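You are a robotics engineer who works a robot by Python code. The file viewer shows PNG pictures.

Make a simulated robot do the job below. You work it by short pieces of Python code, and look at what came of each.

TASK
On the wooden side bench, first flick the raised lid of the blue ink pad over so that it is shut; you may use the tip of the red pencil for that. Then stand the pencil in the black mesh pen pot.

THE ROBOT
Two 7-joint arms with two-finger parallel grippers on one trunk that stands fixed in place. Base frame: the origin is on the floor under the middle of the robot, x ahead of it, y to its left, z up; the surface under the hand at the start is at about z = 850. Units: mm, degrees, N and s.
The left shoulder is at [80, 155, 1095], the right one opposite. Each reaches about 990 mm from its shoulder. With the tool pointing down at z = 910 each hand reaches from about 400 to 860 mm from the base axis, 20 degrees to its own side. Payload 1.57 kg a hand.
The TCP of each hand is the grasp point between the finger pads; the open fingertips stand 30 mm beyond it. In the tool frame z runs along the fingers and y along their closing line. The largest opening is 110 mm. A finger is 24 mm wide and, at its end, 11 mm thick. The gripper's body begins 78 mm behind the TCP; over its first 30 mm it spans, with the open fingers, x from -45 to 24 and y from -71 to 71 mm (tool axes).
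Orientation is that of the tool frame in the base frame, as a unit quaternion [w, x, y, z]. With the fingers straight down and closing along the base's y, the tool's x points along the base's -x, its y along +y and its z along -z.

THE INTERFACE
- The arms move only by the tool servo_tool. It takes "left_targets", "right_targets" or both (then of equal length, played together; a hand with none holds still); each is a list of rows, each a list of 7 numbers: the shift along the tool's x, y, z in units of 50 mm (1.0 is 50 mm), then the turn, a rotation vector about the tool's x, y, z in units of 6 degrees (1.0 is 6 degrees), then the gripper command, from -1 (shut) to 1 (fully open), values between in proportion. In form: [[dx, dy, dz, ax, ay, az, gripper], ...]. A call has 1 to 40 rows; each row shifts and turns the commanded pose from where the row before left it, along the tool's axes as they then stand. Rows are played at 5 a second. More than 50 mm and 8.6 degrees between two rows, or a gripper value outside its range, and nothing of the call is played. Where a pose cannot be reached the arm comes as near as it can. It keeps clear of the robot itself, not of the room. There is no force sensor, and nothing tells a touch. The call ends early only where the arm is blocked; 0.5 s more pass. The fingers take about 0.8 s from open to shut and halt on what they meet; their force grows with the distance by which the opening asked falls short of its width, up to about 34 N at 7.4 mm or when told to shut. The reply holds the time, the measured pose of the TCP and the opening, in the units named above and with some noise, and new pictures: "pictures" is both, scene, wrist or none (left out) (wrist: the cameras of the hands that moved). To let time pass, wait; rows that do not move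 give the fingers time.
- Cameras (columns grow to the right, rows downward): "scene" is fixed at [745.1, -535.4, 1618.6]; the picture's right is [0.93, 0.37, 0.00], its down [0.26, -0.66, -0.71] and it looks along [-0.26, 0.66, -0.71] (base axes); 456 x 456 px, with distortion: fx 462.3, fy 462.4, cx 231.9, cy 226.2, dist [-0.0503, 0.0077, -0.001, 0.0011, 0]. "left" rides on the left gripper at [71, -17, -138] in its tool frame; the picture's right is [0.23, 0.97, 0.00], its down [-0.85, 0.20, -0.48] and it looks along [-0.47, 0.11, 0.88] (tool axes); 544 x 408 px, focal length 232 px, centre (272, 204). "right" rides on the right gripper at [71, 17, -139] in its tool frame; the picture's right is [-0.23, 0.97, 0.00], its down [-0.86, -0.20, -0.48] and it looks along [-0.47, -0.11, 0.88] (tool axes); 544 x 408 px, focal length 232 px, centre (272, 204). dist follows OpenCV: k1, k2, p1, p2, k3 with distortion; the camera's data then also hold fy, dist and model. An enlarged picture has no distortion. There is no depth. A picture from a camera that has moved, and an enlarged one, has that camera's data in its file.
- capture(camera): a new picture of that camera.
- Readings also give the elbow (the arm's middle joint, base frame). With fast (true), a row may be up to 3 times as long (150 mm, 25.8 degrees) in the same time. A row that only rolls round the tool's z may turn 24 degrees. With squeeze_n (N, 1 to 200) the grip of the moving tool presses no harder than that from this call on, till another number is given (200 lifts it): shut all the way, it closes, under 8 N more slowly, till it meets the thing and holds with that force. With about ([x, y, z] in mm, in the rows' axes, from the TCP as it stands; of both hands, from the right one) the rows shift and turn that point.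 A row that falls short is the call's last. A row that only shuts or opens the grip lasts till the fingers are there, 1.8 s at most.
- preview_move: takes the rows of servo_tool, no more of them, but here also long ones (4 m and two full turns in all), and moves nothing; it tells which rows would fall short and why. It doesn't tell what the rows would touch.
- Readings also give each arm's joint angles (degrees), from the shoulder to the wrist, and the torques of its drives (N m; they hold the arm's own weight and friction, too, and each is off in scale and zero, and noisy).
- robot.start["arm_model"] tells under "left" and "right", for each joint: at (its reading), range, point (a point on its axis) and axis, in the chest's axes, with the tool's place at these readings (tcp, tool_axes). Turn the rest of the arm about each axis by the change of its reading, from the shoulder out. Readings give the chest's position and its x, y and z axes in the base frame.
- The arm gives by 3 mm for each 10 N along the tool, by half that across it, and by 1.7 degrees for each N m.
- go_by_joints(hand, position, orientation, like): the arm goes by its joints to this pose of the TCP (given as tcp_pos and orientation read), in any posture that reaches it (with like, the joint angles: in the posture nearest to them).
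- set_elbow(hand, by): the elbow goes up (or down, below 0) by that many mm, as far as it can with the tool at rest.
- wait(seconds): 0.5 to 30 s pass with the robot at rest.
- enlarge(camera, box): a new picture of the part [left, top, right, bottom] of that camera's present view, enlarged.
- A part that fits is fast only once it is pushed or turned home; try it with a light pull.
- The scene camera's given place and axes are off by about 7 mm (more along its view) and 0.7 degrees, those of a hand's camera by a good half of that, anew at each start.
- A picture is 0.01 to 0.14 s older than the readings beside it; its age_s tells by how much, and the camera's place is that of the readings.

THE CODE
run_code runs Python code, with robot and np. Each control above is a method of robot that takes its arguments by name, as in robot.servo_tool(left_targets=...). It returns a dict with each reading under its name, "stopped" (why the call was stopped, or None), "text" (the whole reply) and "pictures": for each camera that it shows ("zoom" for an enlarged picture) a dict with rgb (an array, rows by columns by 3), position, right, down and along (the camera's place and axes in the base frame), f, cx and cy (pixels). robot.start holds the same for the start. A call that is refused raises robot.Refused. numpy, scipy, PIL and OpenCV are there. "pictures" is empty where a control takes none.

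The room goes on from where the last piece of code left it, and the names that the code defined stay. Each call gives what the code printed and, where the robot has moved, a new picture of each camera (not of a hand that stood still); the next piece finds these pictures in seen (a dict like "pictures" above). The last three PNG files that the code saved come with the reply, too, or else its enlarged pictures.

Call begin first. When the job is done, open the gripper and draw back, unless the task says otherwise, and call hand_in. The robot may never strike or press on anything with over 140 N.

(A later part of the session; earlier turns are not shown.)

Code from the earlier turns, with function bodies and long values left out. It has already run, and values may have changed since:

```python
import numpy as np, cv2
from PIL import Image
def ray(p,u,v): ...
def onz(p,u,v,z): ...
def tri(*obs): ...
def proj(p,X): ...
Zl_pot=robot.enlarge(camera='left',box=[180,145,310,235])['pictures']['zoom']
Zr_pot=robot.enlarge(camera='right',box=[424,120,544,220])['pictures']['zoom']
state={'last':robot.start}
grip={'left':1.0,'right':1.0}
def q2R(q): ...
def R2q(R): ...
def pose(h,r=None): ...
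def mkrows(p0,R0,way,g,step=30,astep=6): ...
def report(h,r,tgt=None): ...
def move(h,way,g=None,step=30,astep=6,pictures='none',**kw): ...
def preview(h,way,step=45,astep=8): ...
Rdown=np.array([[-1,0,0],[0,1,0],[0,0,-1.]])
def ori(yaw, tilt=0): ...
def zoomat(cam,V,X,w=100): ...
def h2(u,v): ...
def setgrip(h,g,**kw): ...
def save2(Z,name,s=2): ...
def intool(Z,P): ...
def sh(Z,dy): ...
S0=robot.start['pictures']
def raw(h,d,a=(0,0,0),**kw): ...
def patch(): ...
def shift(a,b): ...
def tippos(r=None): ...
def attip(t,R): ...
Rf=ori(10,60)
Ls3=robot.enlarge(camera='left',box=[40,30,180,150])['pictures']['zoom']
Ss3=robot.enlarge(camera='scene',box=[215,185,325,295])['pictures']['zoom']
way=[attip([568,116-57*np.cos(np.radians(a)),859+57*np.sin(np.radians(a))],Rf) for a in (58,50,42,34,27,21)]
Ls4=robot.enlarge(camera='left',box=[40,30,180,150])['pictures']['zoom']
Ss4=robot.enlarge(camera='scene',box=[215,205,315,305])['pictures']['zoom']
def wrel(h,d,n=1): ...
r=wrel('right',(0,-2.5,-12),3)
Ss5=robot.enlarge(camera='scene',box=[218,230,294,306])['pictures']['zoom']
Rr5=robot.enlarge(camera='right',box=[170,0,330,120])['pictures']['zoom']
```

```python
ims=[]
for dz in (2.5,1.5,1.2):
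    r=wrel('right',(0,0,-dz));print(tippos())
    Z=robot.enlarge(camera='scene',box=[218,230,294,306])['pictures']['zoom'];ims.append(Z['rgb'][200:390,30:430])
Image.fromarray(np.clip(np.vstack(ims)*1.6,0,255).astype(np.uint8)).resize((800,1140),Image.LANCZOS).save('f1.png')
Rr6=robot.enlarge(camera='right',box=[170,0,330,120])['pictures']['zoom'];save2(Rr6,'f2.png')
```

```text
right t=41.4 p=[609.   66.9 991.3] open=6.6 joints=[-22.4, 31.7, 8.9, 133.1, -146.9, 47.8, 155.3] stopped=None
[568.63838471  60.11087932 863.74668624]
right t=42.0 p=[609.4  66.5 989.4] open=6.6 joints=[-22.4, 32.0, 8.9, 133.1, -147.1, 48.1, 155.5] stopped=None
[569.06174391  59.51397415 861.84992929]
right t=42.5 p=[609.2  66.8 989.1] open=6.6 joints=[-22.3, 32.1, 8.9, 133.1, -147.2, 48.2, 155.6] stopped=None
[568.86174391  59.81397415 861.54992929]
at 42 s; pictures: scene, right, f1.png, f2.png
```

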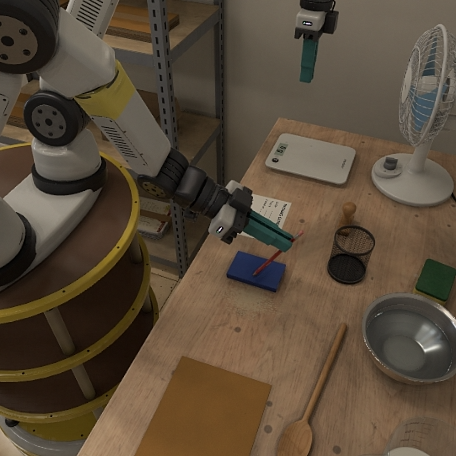

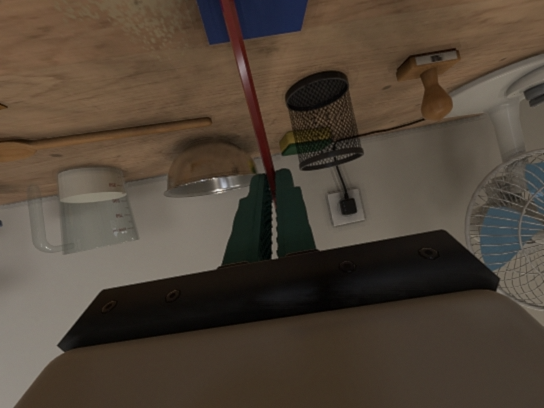

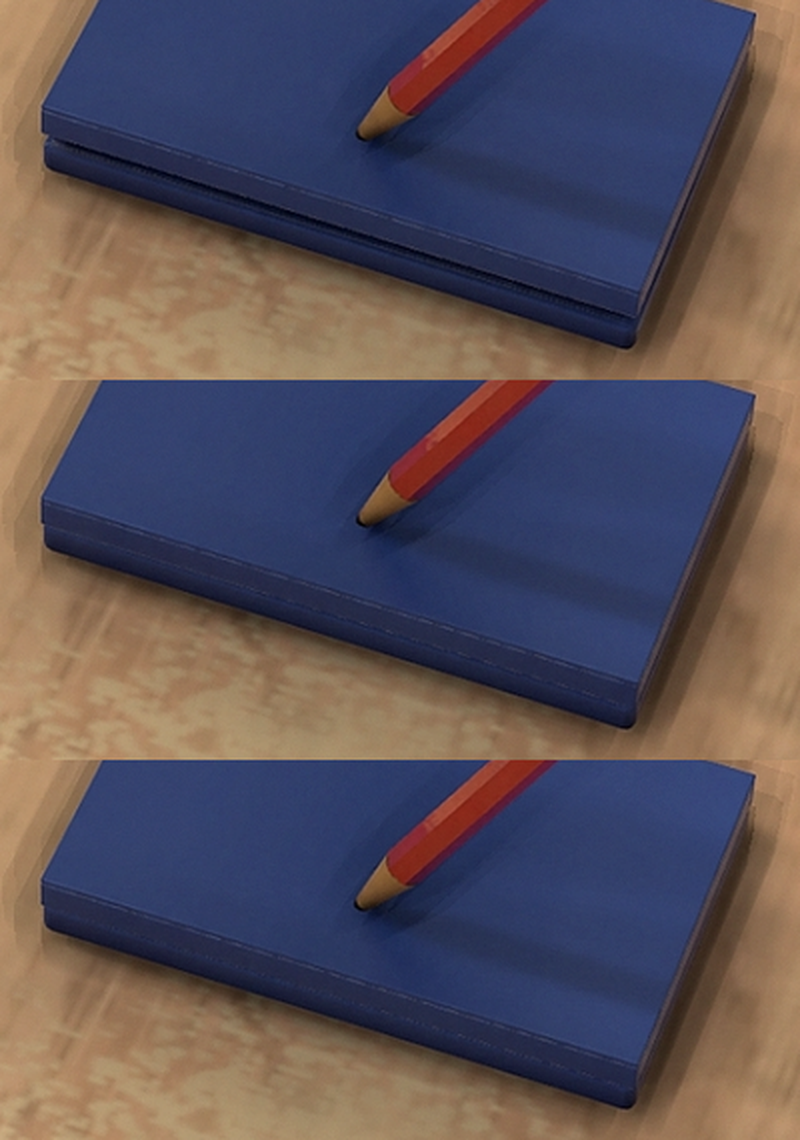

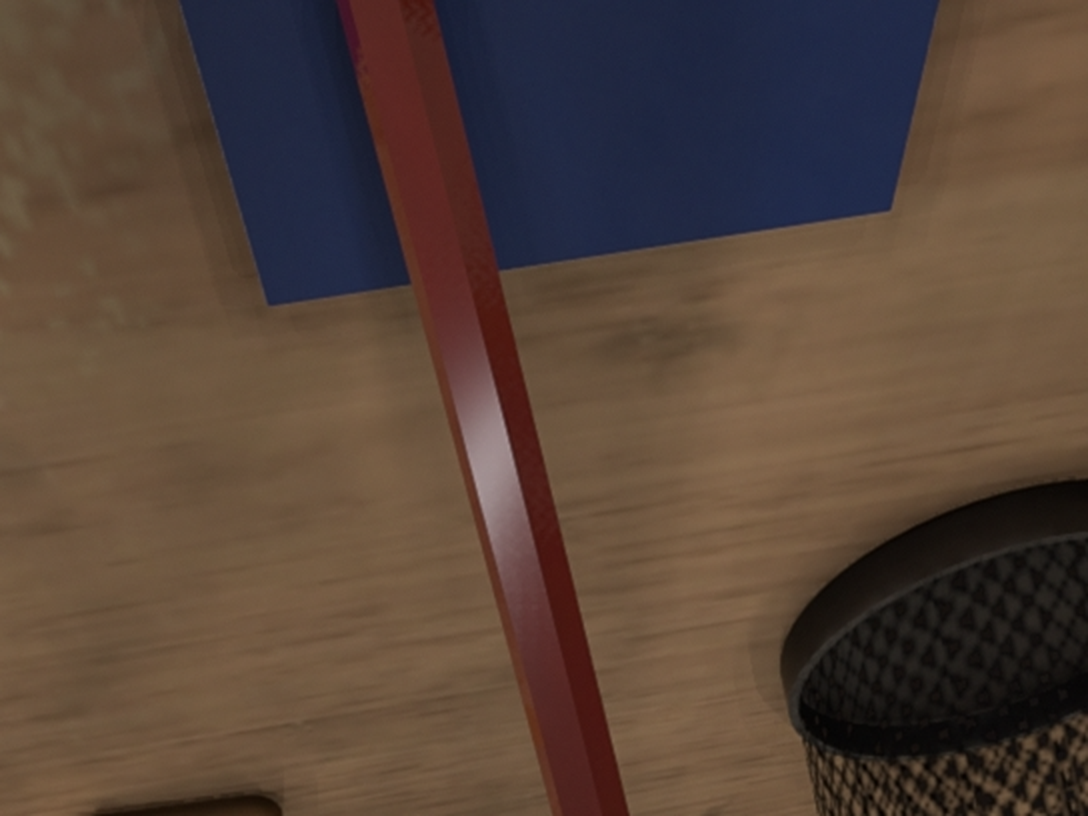

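```python
Rpot=robot.enlarge(camera='right',box=[250,60,410,180])['pictures']['zoom']
r=wrel('right',(0,0,20),2)
r=move('right',[attip([590,90,990],Rf)],step=20)
r=robot.wait(seconds=1.5);state['last']=r
Z=robot.enlarge(camera='scene',box=[218,230,294,306])['pictures']['zoom'];save2(Z,'f1.png')
Lpot=robot.enlarge(camera='left',box=[75,150,195,240])['pictures']['zoom'];save2(Lpot,'f2.png')
save2(Rpot,'f3.png')
```

```text
right t=43.2 p=[ 608.5   66.9 1010.9] open=6.6 joints=[-22.6, 29.0, 9.1, 132.9, -144.9, 45.4, 153.2] stopped=None
right t=45.0 p=[ 630.    96.2 1119.2] open=6.6 joints=[-28.6, 19.2, 6.9, 122.4, -121.1, 31.8, 129.6] stopped=None err=[-0.6 -1.   1.8] aerr=0.22
at 46 s; pictures: scene, right, f1.png, f2.png, f3.png
```

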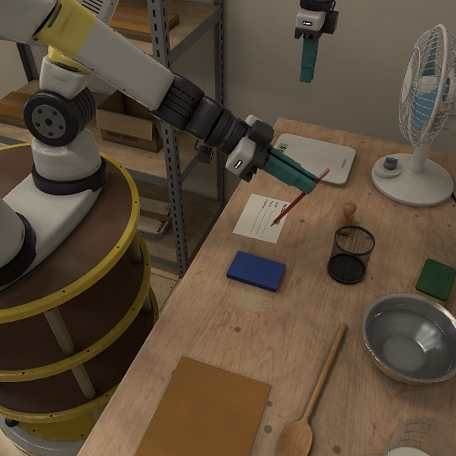

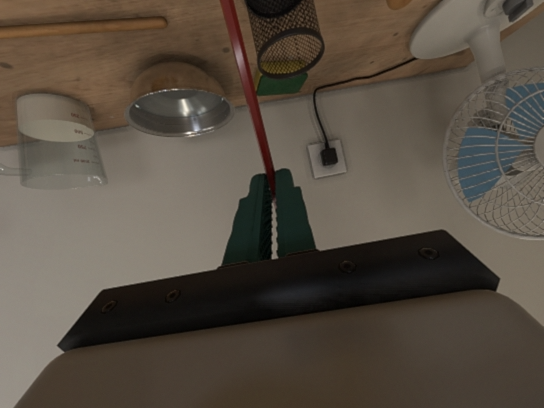

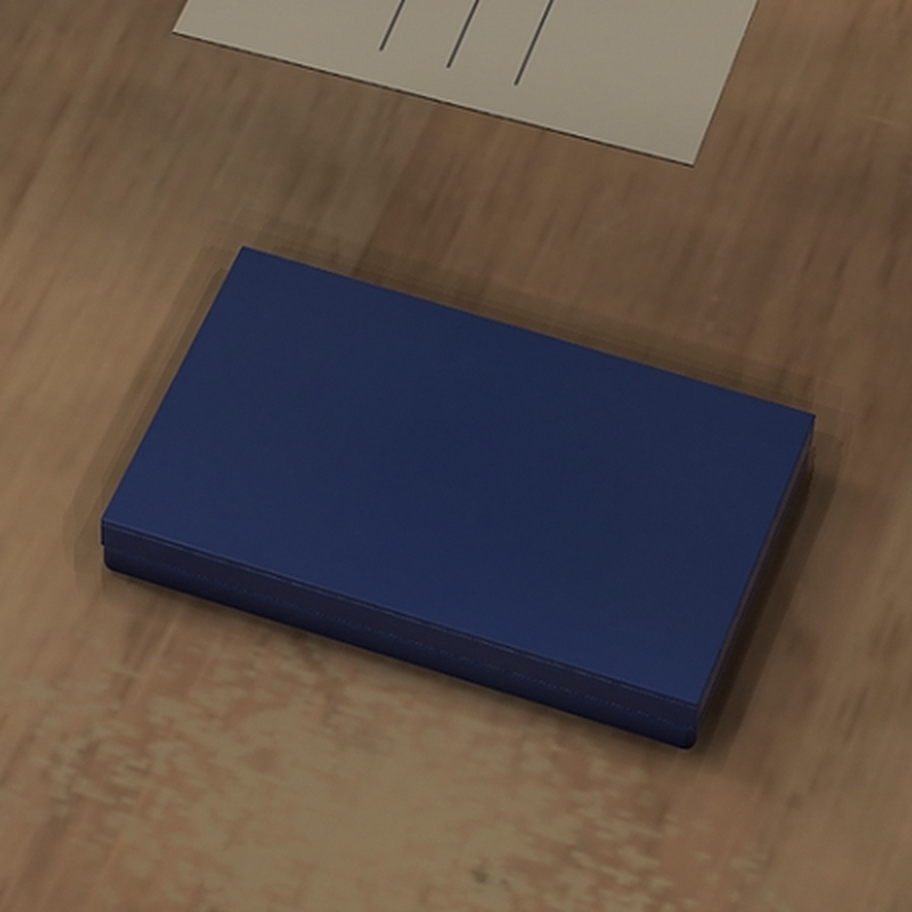

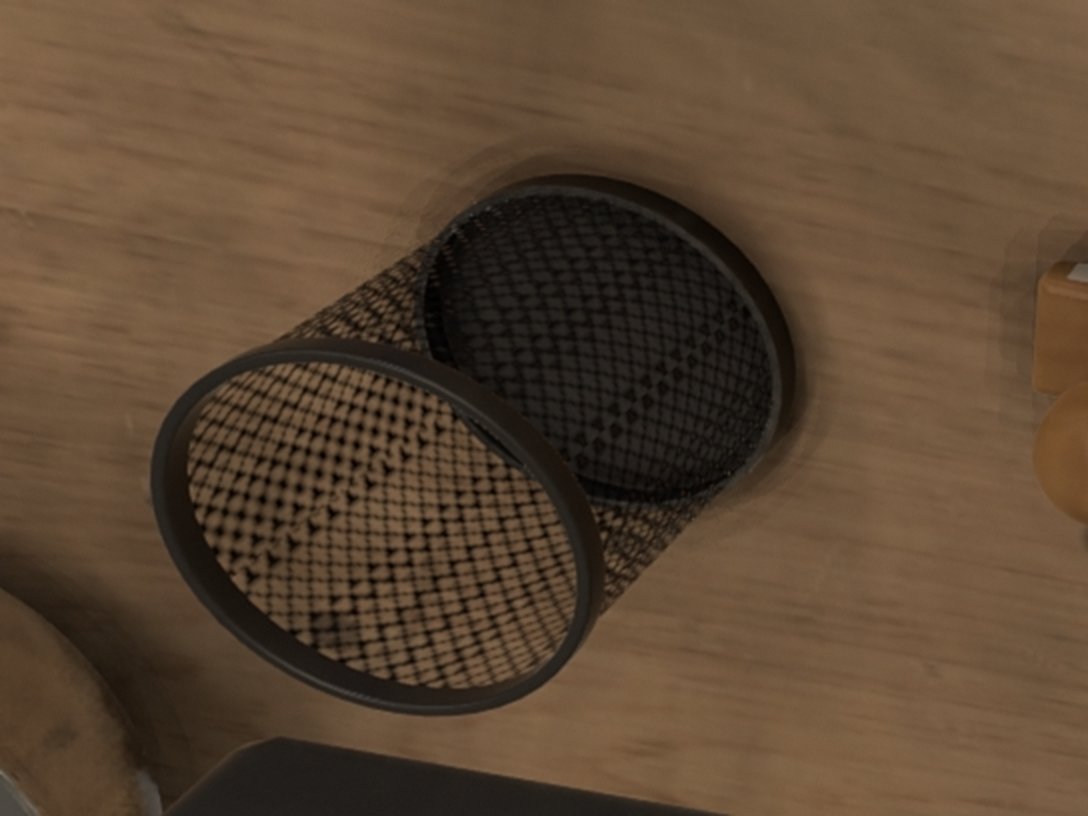

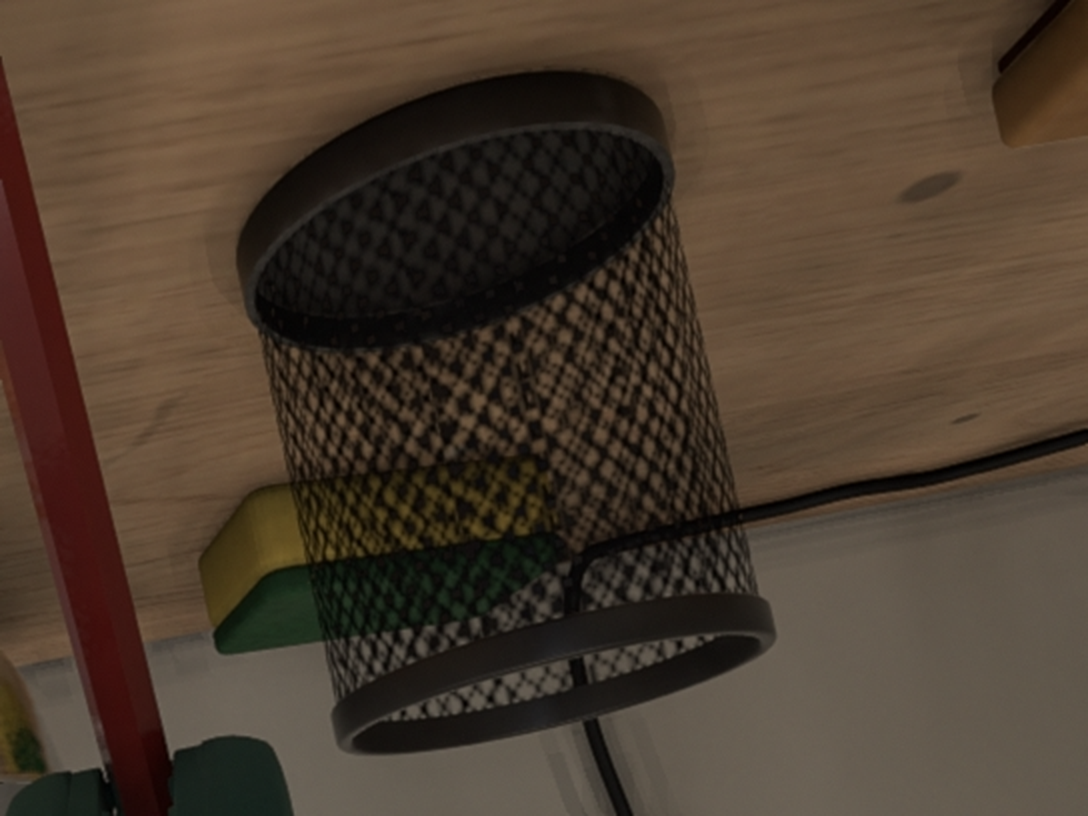

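```python
from scipy.optimize import least_squares
obs=[(Lpot,[h2(*p) for p in [(153,480),(200,590),(300,675),(430,712),(540,680),(590,590),(570,500),(480,410),(330,350),(210,378)]]),
     (Rpot,[h2(*p) for p in [(340,742),(400,750),(560,724),(700,682),(772,635),(700,630),(560,660),(420,700)]]),
     (Zl_pot,[(100,235),(178,307),(255,238),(178,169)]),
     (Zr_pot,[(293,300),(355,357),(460,315),(527,220),(460,172),(360,207)])]
def res(x):
    out=[]
    for Z,pts in obs:
        th=np.linspace(0,2*np.pi,720)
        P=np.array([proj(Z,[x[0]+x[3]*np.cos(t),x[1]+x[3]*np.sin(t),x[2]]) for t in th])
        for p in pts: out.append(np.min(np.linalg.norm(P-np.array(p),axis=1)))
    return out
s=least_squares(res,[746,162,950,40],diff_step=1e-3);print(s.x.round(1),np.round(s.fun,1))
print('base',onz(Lpot,*h2(608,337),860).round(1),onz(Rpot,*h2(460,235),863).round(1))
```

```text
[748.8 162.  949.7  41. ] [3.6 3.5 4.3 3.5 0.8 3.9 3.4 6.2 4.1 3.3 1.3 4.3 2.8 2.5 3.7 4.3 1.9 2.4
 1.4 1.7 0.6 1.  1.2 3.6 4.3 9.5 2.5 0.6]
base [747.5 162.1 860. ] [733.7 159.  863. ]
at 46 s; pictures: none, as the robot has not moved
```

```python
C=np.array([748,161.]);yaw=10;u=np.array([np.cos(np.radians(yaw)),np.sin(np.radians(yaw))])
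Rp=ori(yaw,70)
def potpt(off,z): return [*(C+u*off),z]
pv=preview('right',[attip(potpt(10,990),Rp),attip(potpt(10,965),Rp),attip(potpt(-10,855),Rp)])
if 'every row is in reach' in pv['text']:
    r=move('right',[attip(potpt(10,990),Rp),attip(potpt(10,965),Rp)],step=20,astep=4)
    print(tippos())
    La=robot.enlarge(camera='left',box=[45,150,185,255])['pictures']['zoom'];save2(La,'f1.png')
    Sa=robot.enlarge(camera='scene',box=[300,180,410,290])['pictures']['zoom'];save2(Sa,'f2.png')
```

```text
8 every row is in reach
right t=49.2 p=[ 777.7  168.2 1094.6] open=6.6 joints=[-27.1, 41.5, 7.0, 95.9, -131.8, 35.9, 133.6] stopped=None err=[ 1.6  2.3 -3.1] aerr=0.47
[759.22430187 165.19706334 961.9552453 ]
at 49 s; pictures: scene, right, f1.png, f2.png
```

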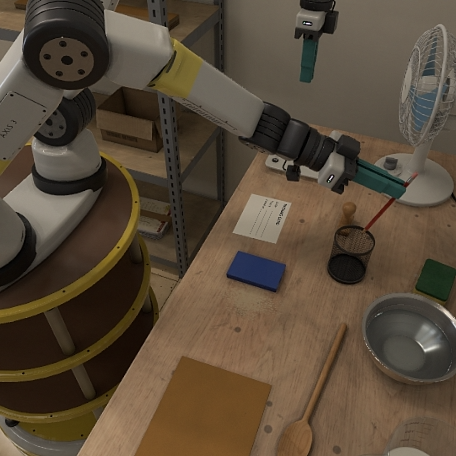

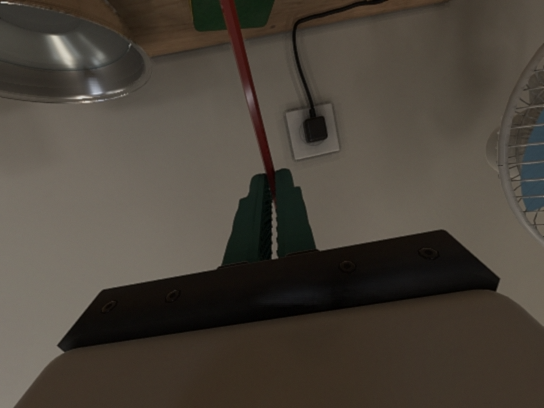

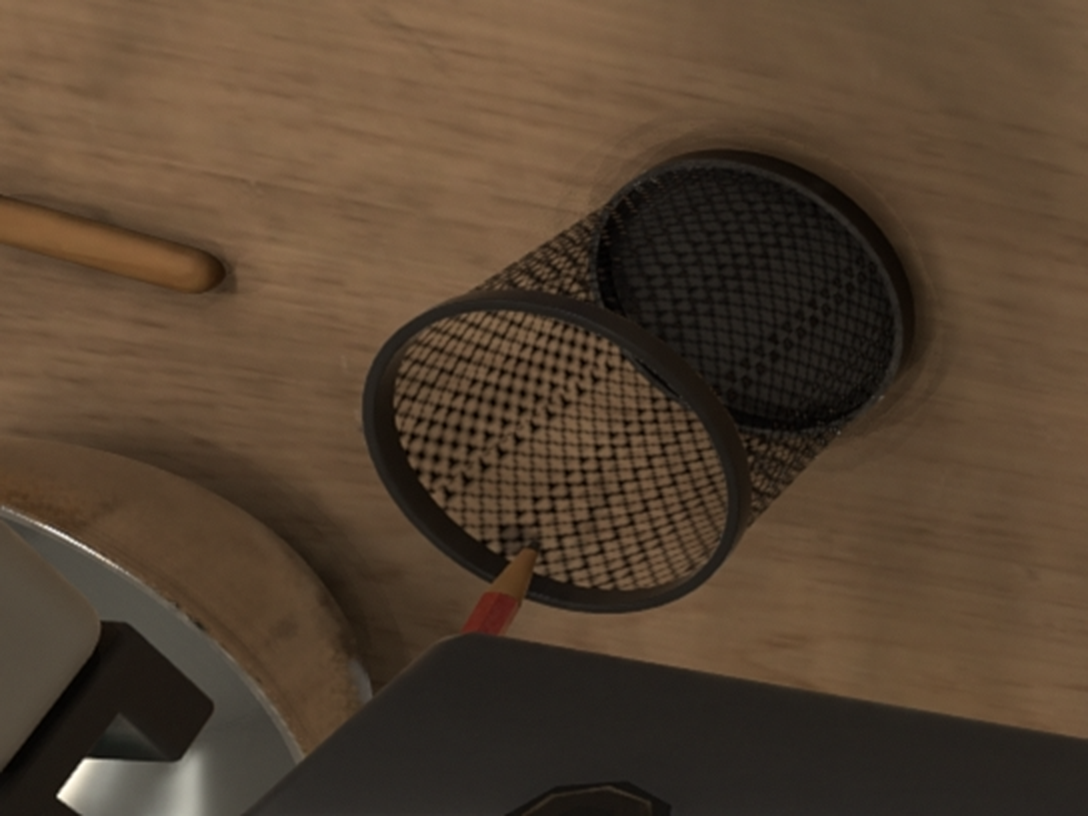

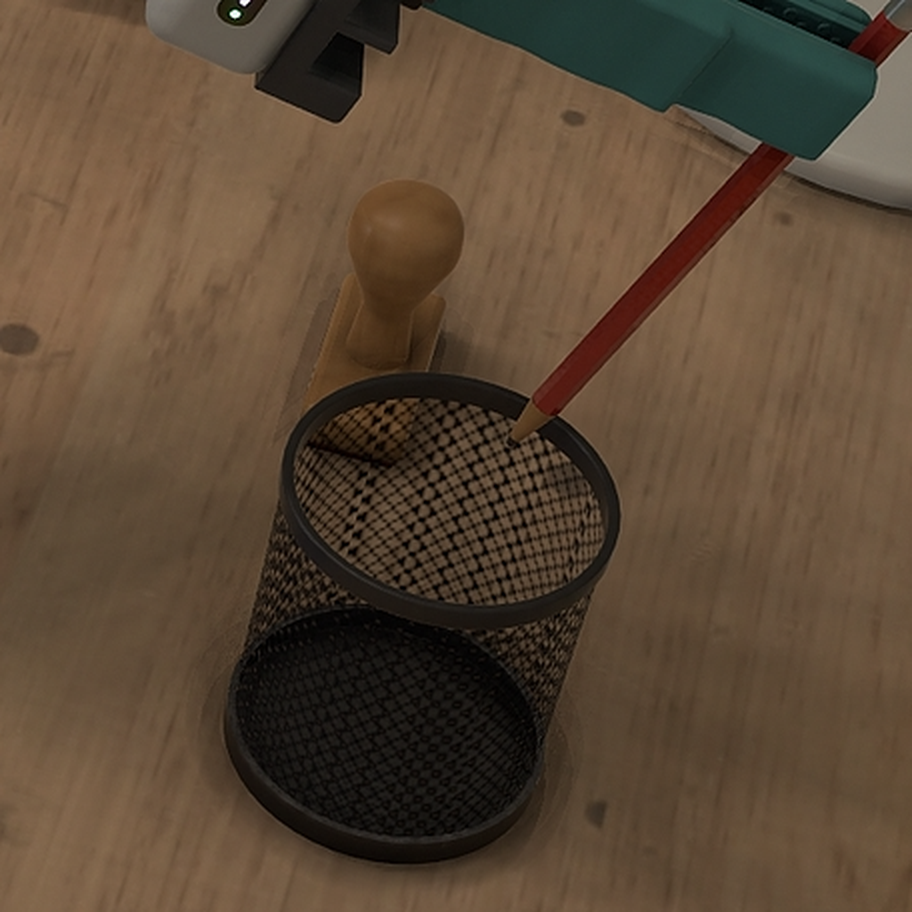

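```python
t,_=tri((La,*h2(535,543)),(Sa,*h2(511,443)));c,_=tri((La,*h2(554,452)),(Sa,*h2(452,492)))
print(t,c,t-c,'expected',tippos()-[748,161,949])
d=(t-c)-(tippos()-[748,161,949])
if np.linalg.norm(d)<9:
    C=C-d[:2]
    r=move('right',[attip(potpt(-10,866),Rp)],step=10)
    print(tippos())
    Lb=robot.enlarge(camera='left',box=[45,150,185,255])['pictures']['zoom'];save2(Lb,'f1.png')
    Sb=robot.enlarge(camera='scene',box=[300,180,410,290])['pictures']['zoom'];save2(Sb,'f2.png')
```

```text
[758.3 159.6 959.7] [747.  154.8 941.8] [11.3  4.8 17.9] expected [11.22430187  4.19706334 12.9552453 ]
right t=51.6 p=[756.7 158.2 997.8] open=6.6 joints=[-23.4, 49.1, 10.0, 102.7, -145.9, 47.0, 146.7] stopped=None err=[ 0.4 -3.7 -0.9] aerr=0.40
[738.79399363 154.93401368 865.08335346]
at 52 s; pictures: scene, right, f1.png, f2.png
```

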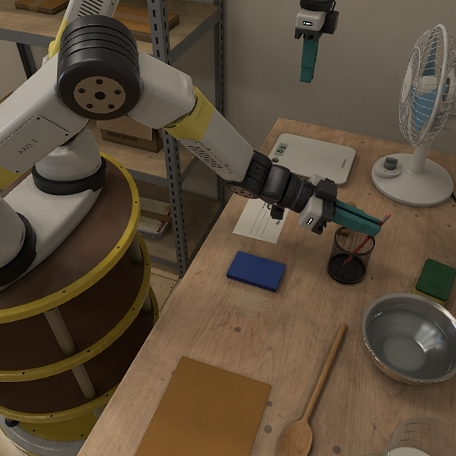

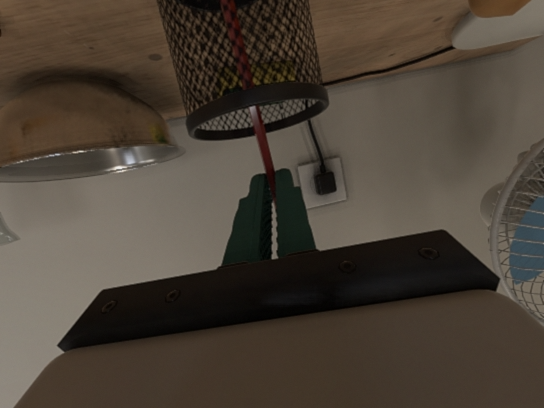

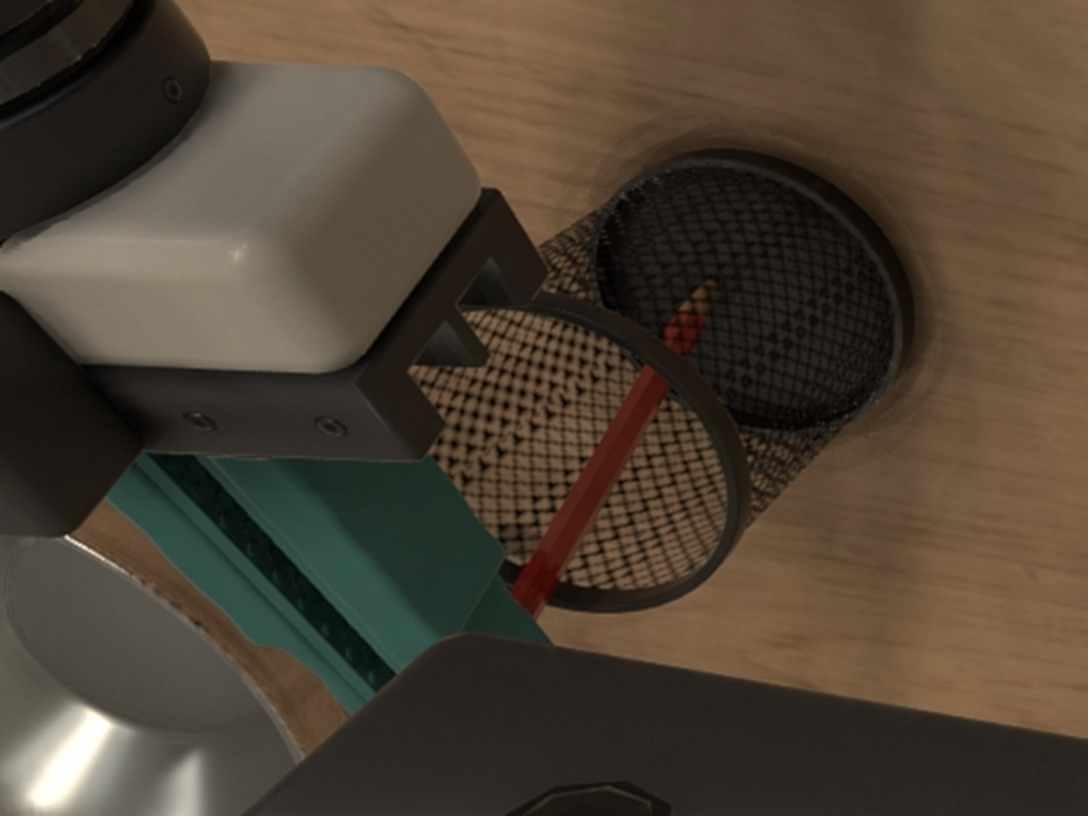

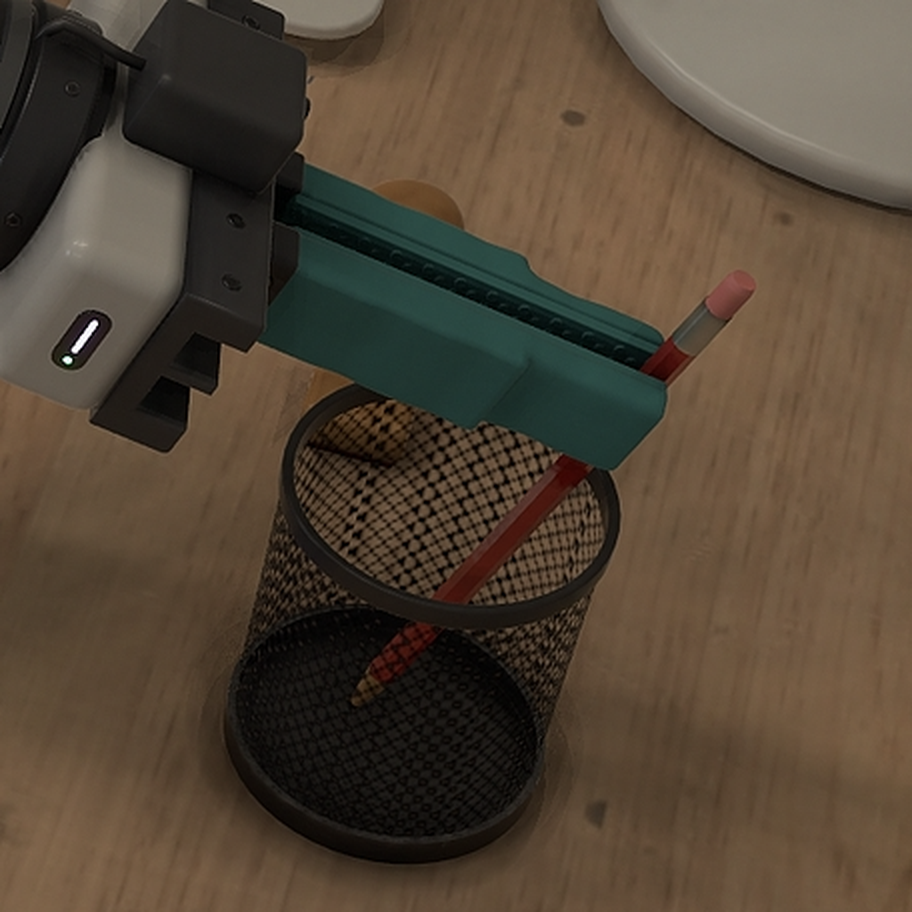

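```python
t,_=tri((Lb,*h2(717,279)),(Sb,*h2(352,708)));print('tip',t)
print('knot on bench',tri((Lpot,*h2(337,632)),(Sa,*h2(572,472))))
print('base ring top centre',tri((Lb,*h2(749,293)),(Sb,*h2(386,722))))
r=wrel('right',(-1,1.5,-11),3);print(tippos())
Lc=robot.enlarge(camera='left',box=[45,150,185,255])['pictures']['zoom'];save2(Lc,'f1.png')
Sc=robot.enlarge(camera='scene',box=[300,180,410,290])['pictures']['zoom'];save2(Sc,'f2.png')
```

```text
tip [738.6 150.9 860.1]
knot on bench (array([768.9, 154.7, 955.5]), [1.5, 1.5])
base ring top centre (array([746.7, 155.6, 852.4]), [6.4, 6.4])
right t=52.5 p=[755.2 159.6 986. ] open=6.6 joints=[-24.0, 50.2, 9.0, 102.7, -146.7, 47.7, 148.2] stopped=None
[737.30627298 156.12319668 853.28705273]
at 53 s; pictures: scene, right, f1.png, f2.png
```

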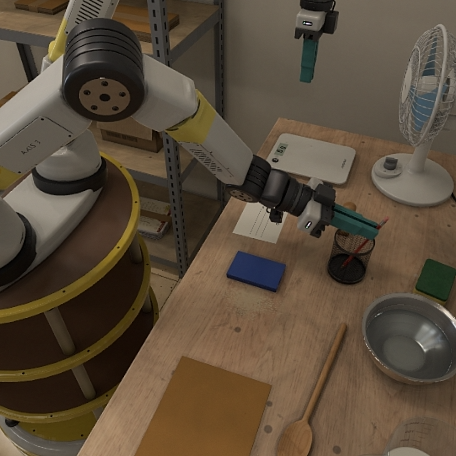

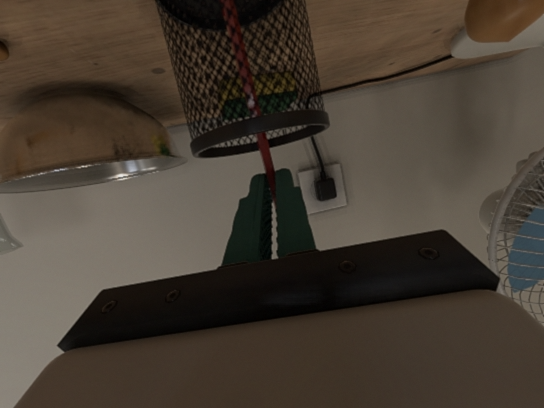

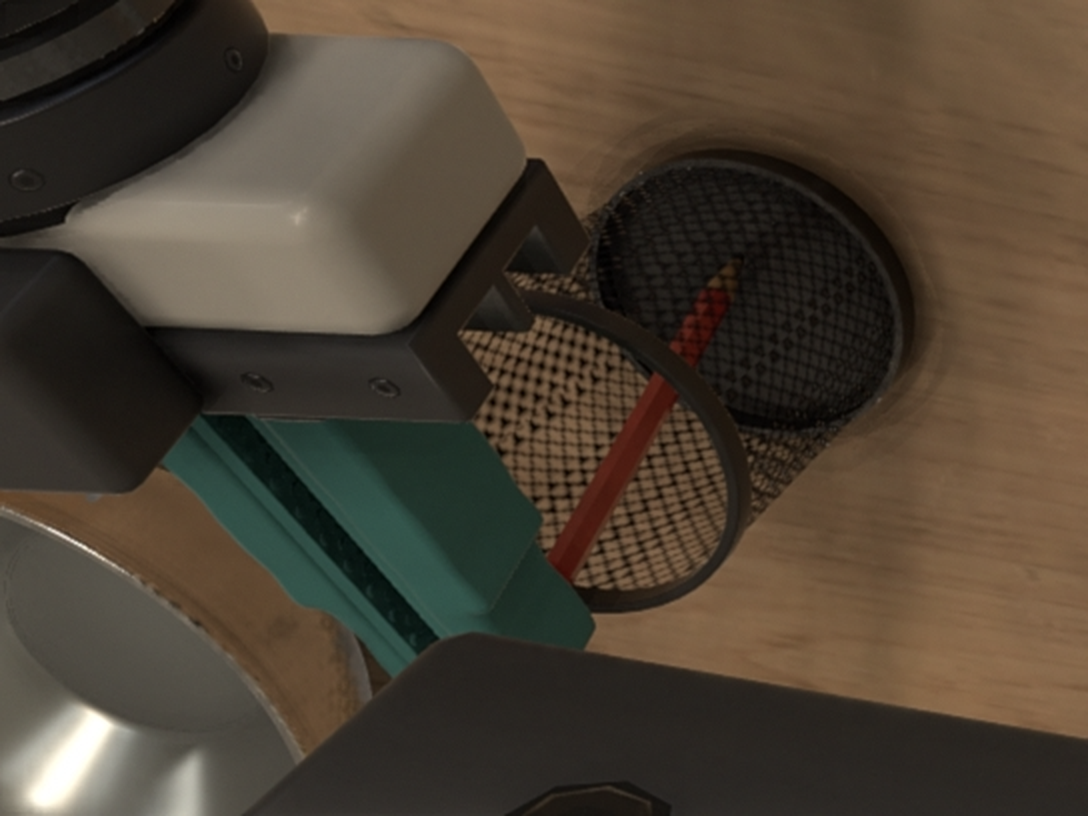

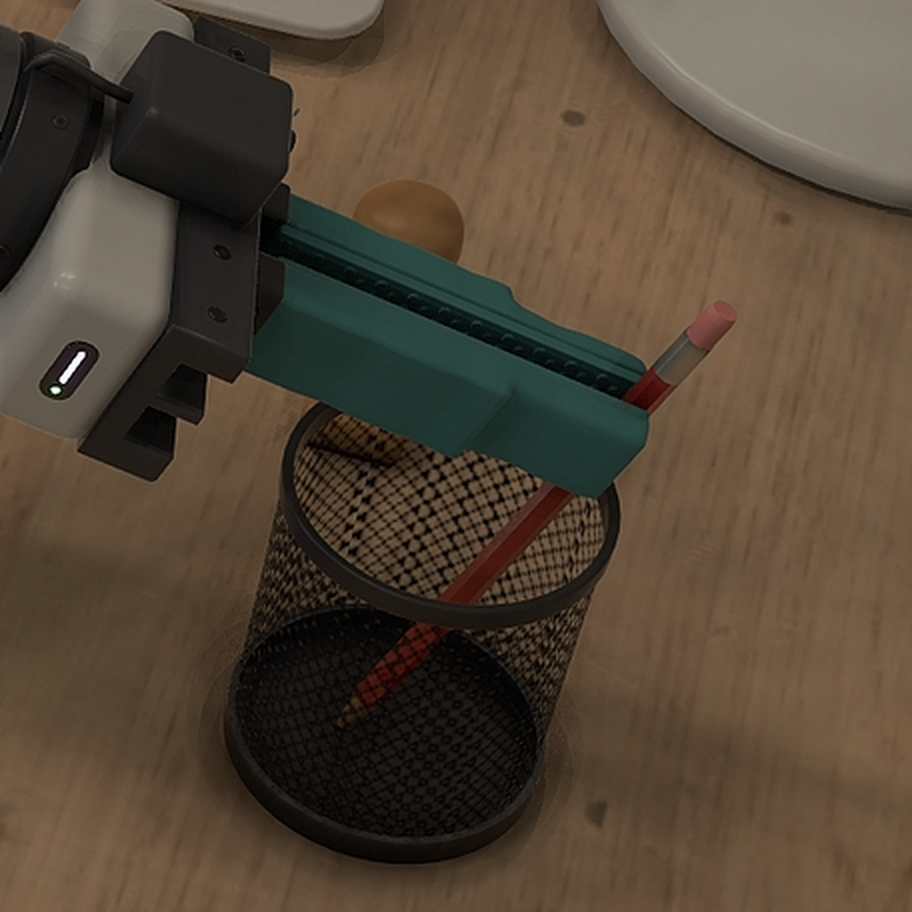

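```python
r=wrel('right',(0,0,-1.5))
r=setgrip('right',-0.4)
r=robot.wait(seconds=1.0);state['last']=r
Sd=robot.enlarge(camera='scene',box=[300,180,410,290])['pictures']['zoom'];save2(Sd,'f1.png')
r=robot.servo_tool(right_targets=[[0,0,-0.3,0,0,0,-0.4]]*2+[[-0.2,0,-0.4,0,0,0,-0.4]]*3);state['last']=r;report('right',r)
r=robot.wait(seconds=1.0);state['last']=r
Se=robot.enlarge(camera='scene',box=[300,180,410,290])['pictures']['zoom'];save2(Se,'f2.png')
```

```text
right t=53.3 p=[753.2 160.7 985.8] open=6.6 joints=[-24.1, 50.4, 9.1, 102.7, -146.7, 47.9, 148.2] stopped=None
right t=54.1 p=[753.7 160.4 985.8] open=33.5 joints=[-24.1, 50.4, 9.1, 102.6, -146.7, 47.8, 148.1] stopped=None
right t=56.6 p=[ 682.4  147.7 1042.5] open=33.5 joints=[-26.6, 38.2, 10.7, 116.4, -141.6, 50.5, 147.7] stopped=None
at 58 s; pictures: scene, right, f1.png, f2.png
```

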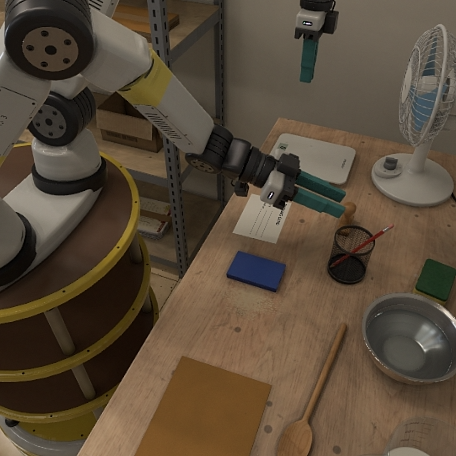

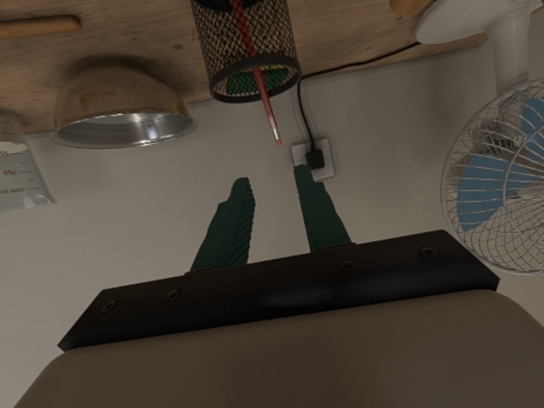

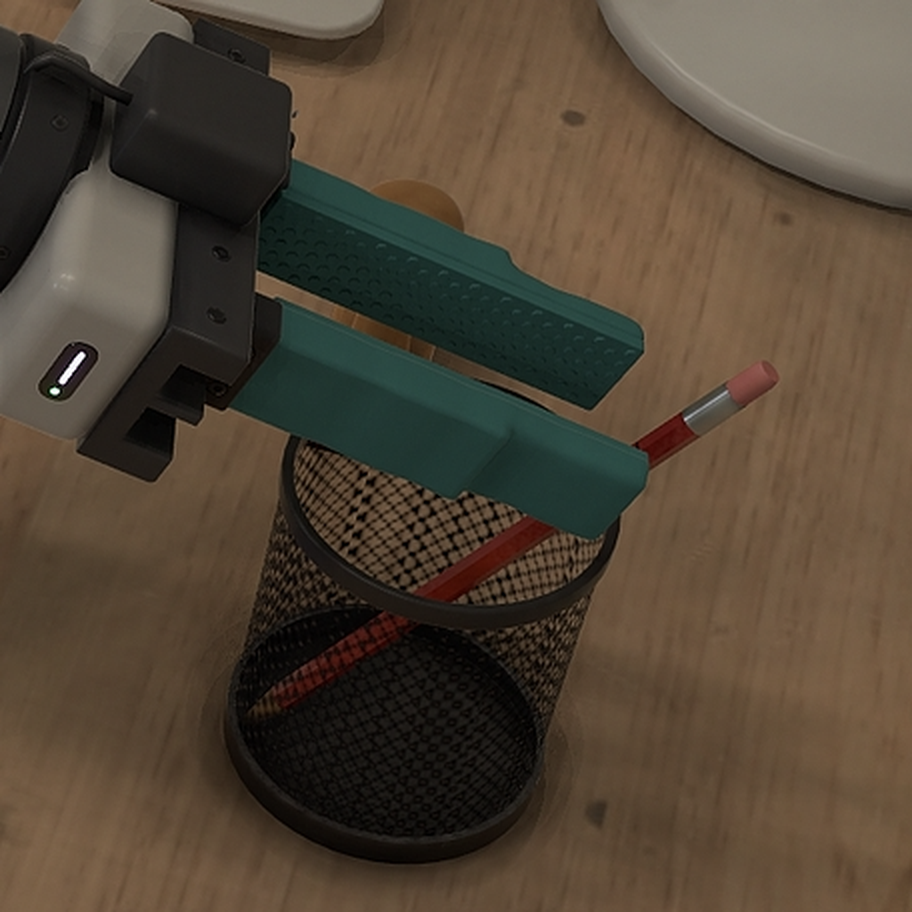

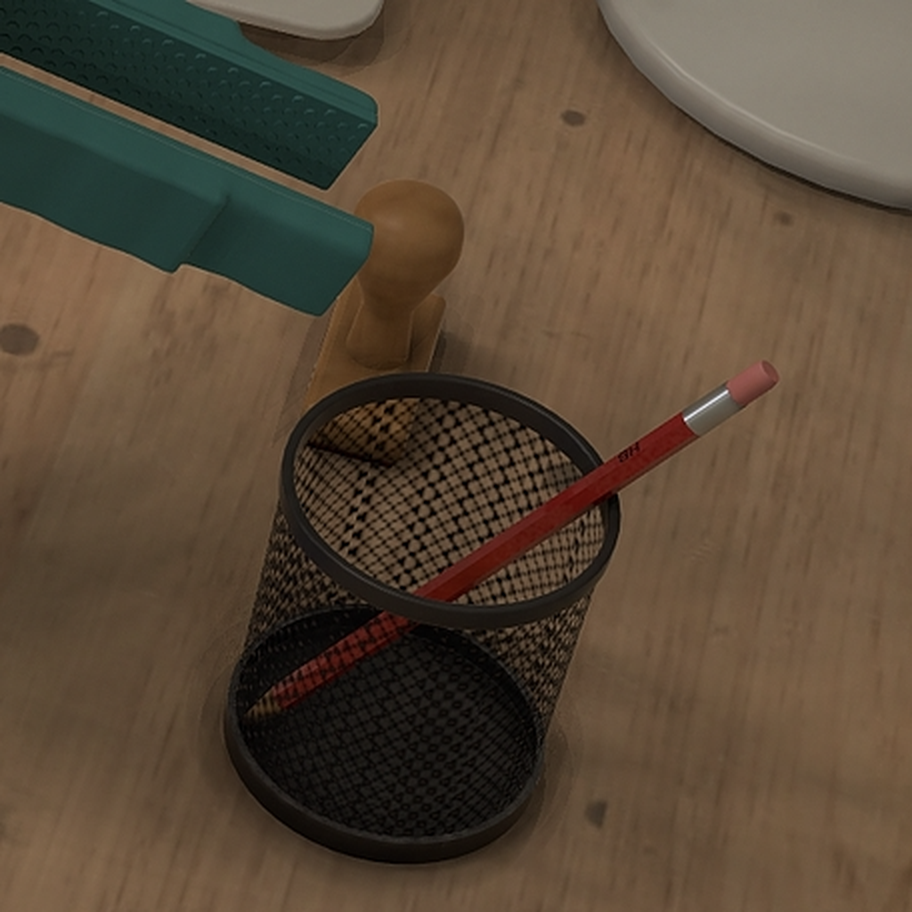

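```python
r=move('right',[([660,80,1150],ori(10,60)),([660,-100,1190],ori(0,45))],g=1.0,step=25,astep=4,squeeze_n=200)
r=move('left',[([560,330,1250],Rdown)],g=1.0)
r=robot.wait(seconds=3);state['last']=r
Sf=robot.capture(camera='scene')['pictures']['scene']
Image.fromarray(np.hstack([S0['scene']['rgb'],Sf['rgb']])).resize((1368,684),Image.LANCZOS).save('f1.png')
Sg=robot.enlarge(camera='scene',box=[215,150,405,340])['pictures']['zoom'];save2(Sg,'f2.png')
Lg=robot.enlarge(camera='left',box=[80,40,290,250])['pictures']['zoom'];save2(Lg,'f3.png')
```

```text
right t=60.8 p=[ 659.6 -100.1 1190.1] open=110.0 joints=[-7.6, 7.5, 6.3, 110.2, -43.1, 24.7, 42.8] stopped=None err=[-0.4 -0.1  0.1] aerr=0.46
left t=62.0 p=[ 560.9  328.7 1249.1] open=110.4 joints=[6.2, 15.5, -8.8, 72.2, -6.5, 89.6, -14.7] stopped=None err=[ 0.9 -1.3 -0.9] aerr=0.41
at 65 s; pictures: scene, right, left, f1.png, f2.png, f3.png
```

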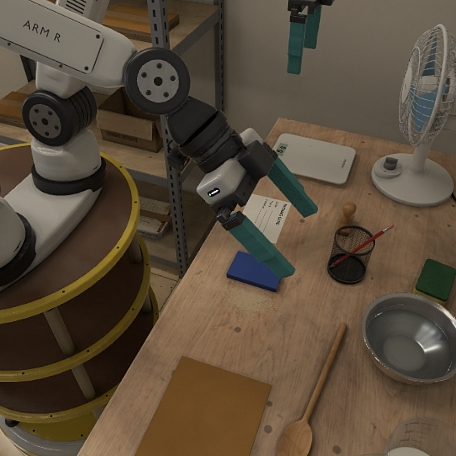

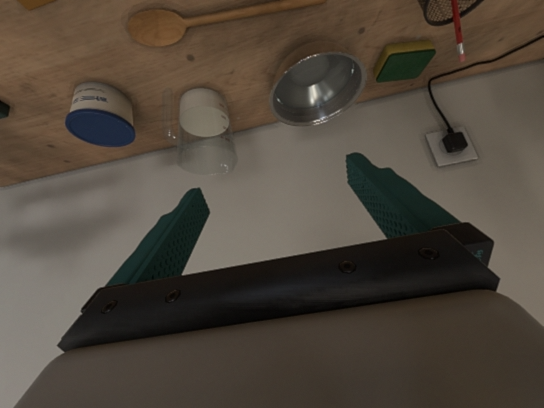

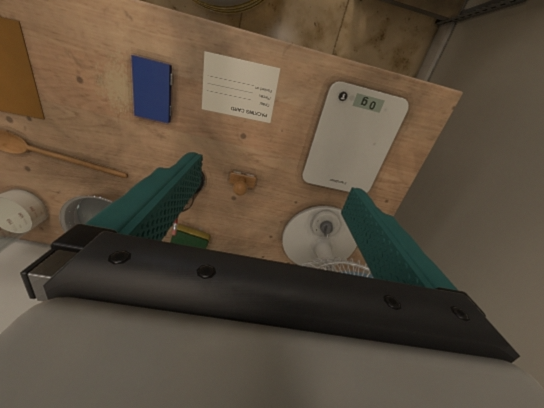

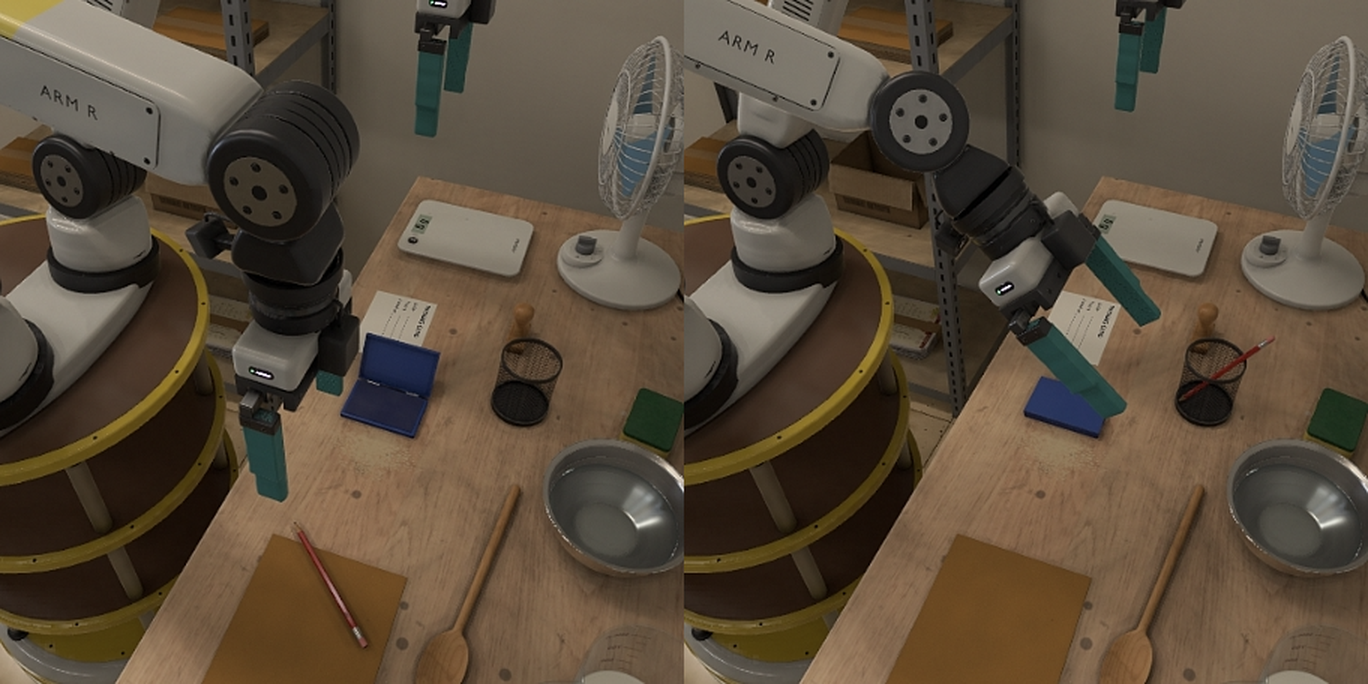

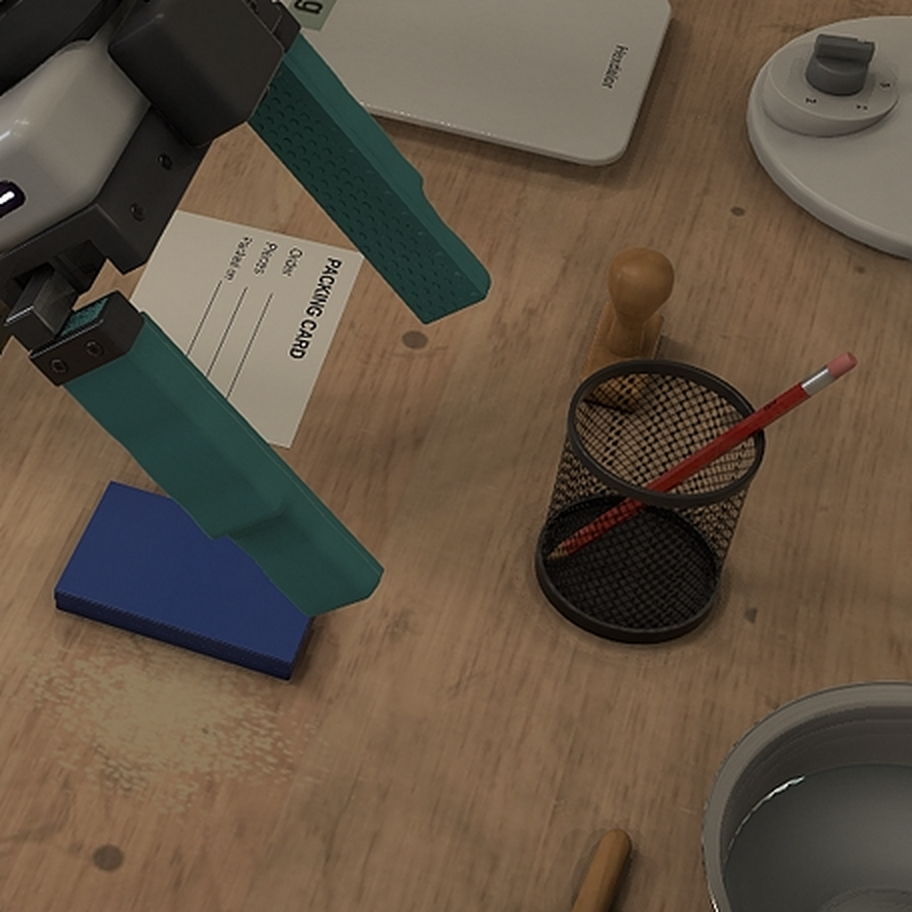

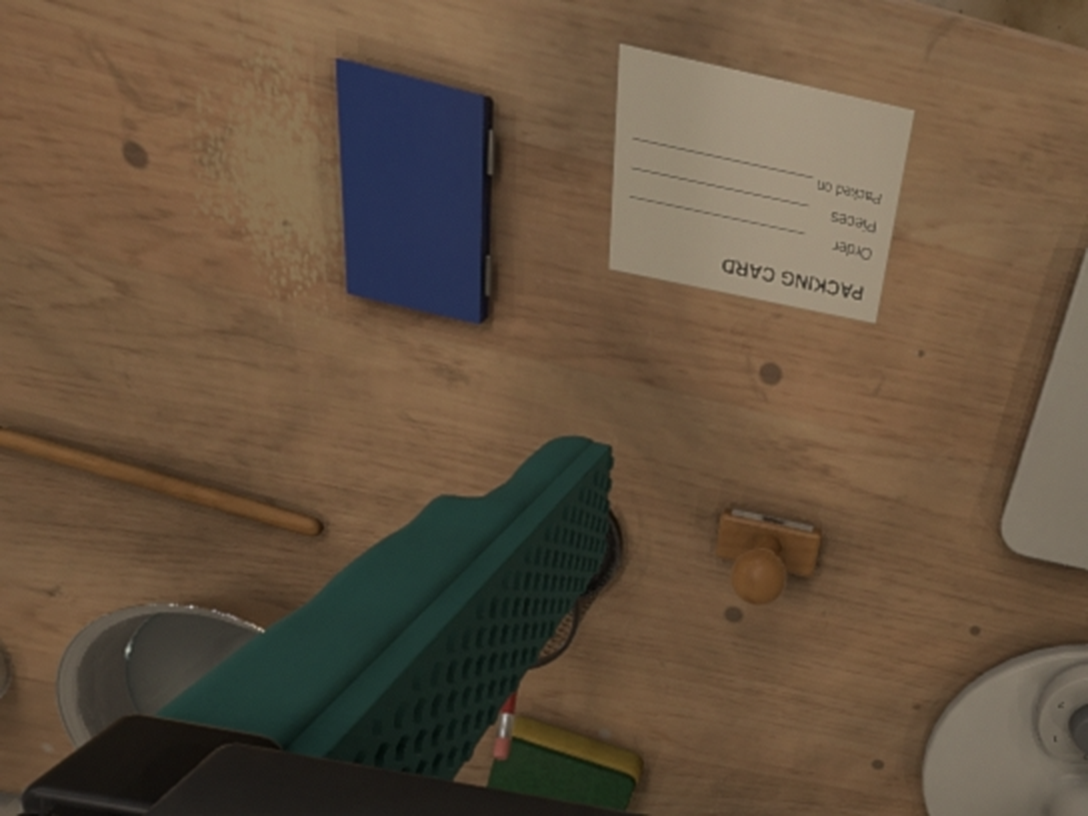

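Request:
hand_in()

```text
Handed in.
```

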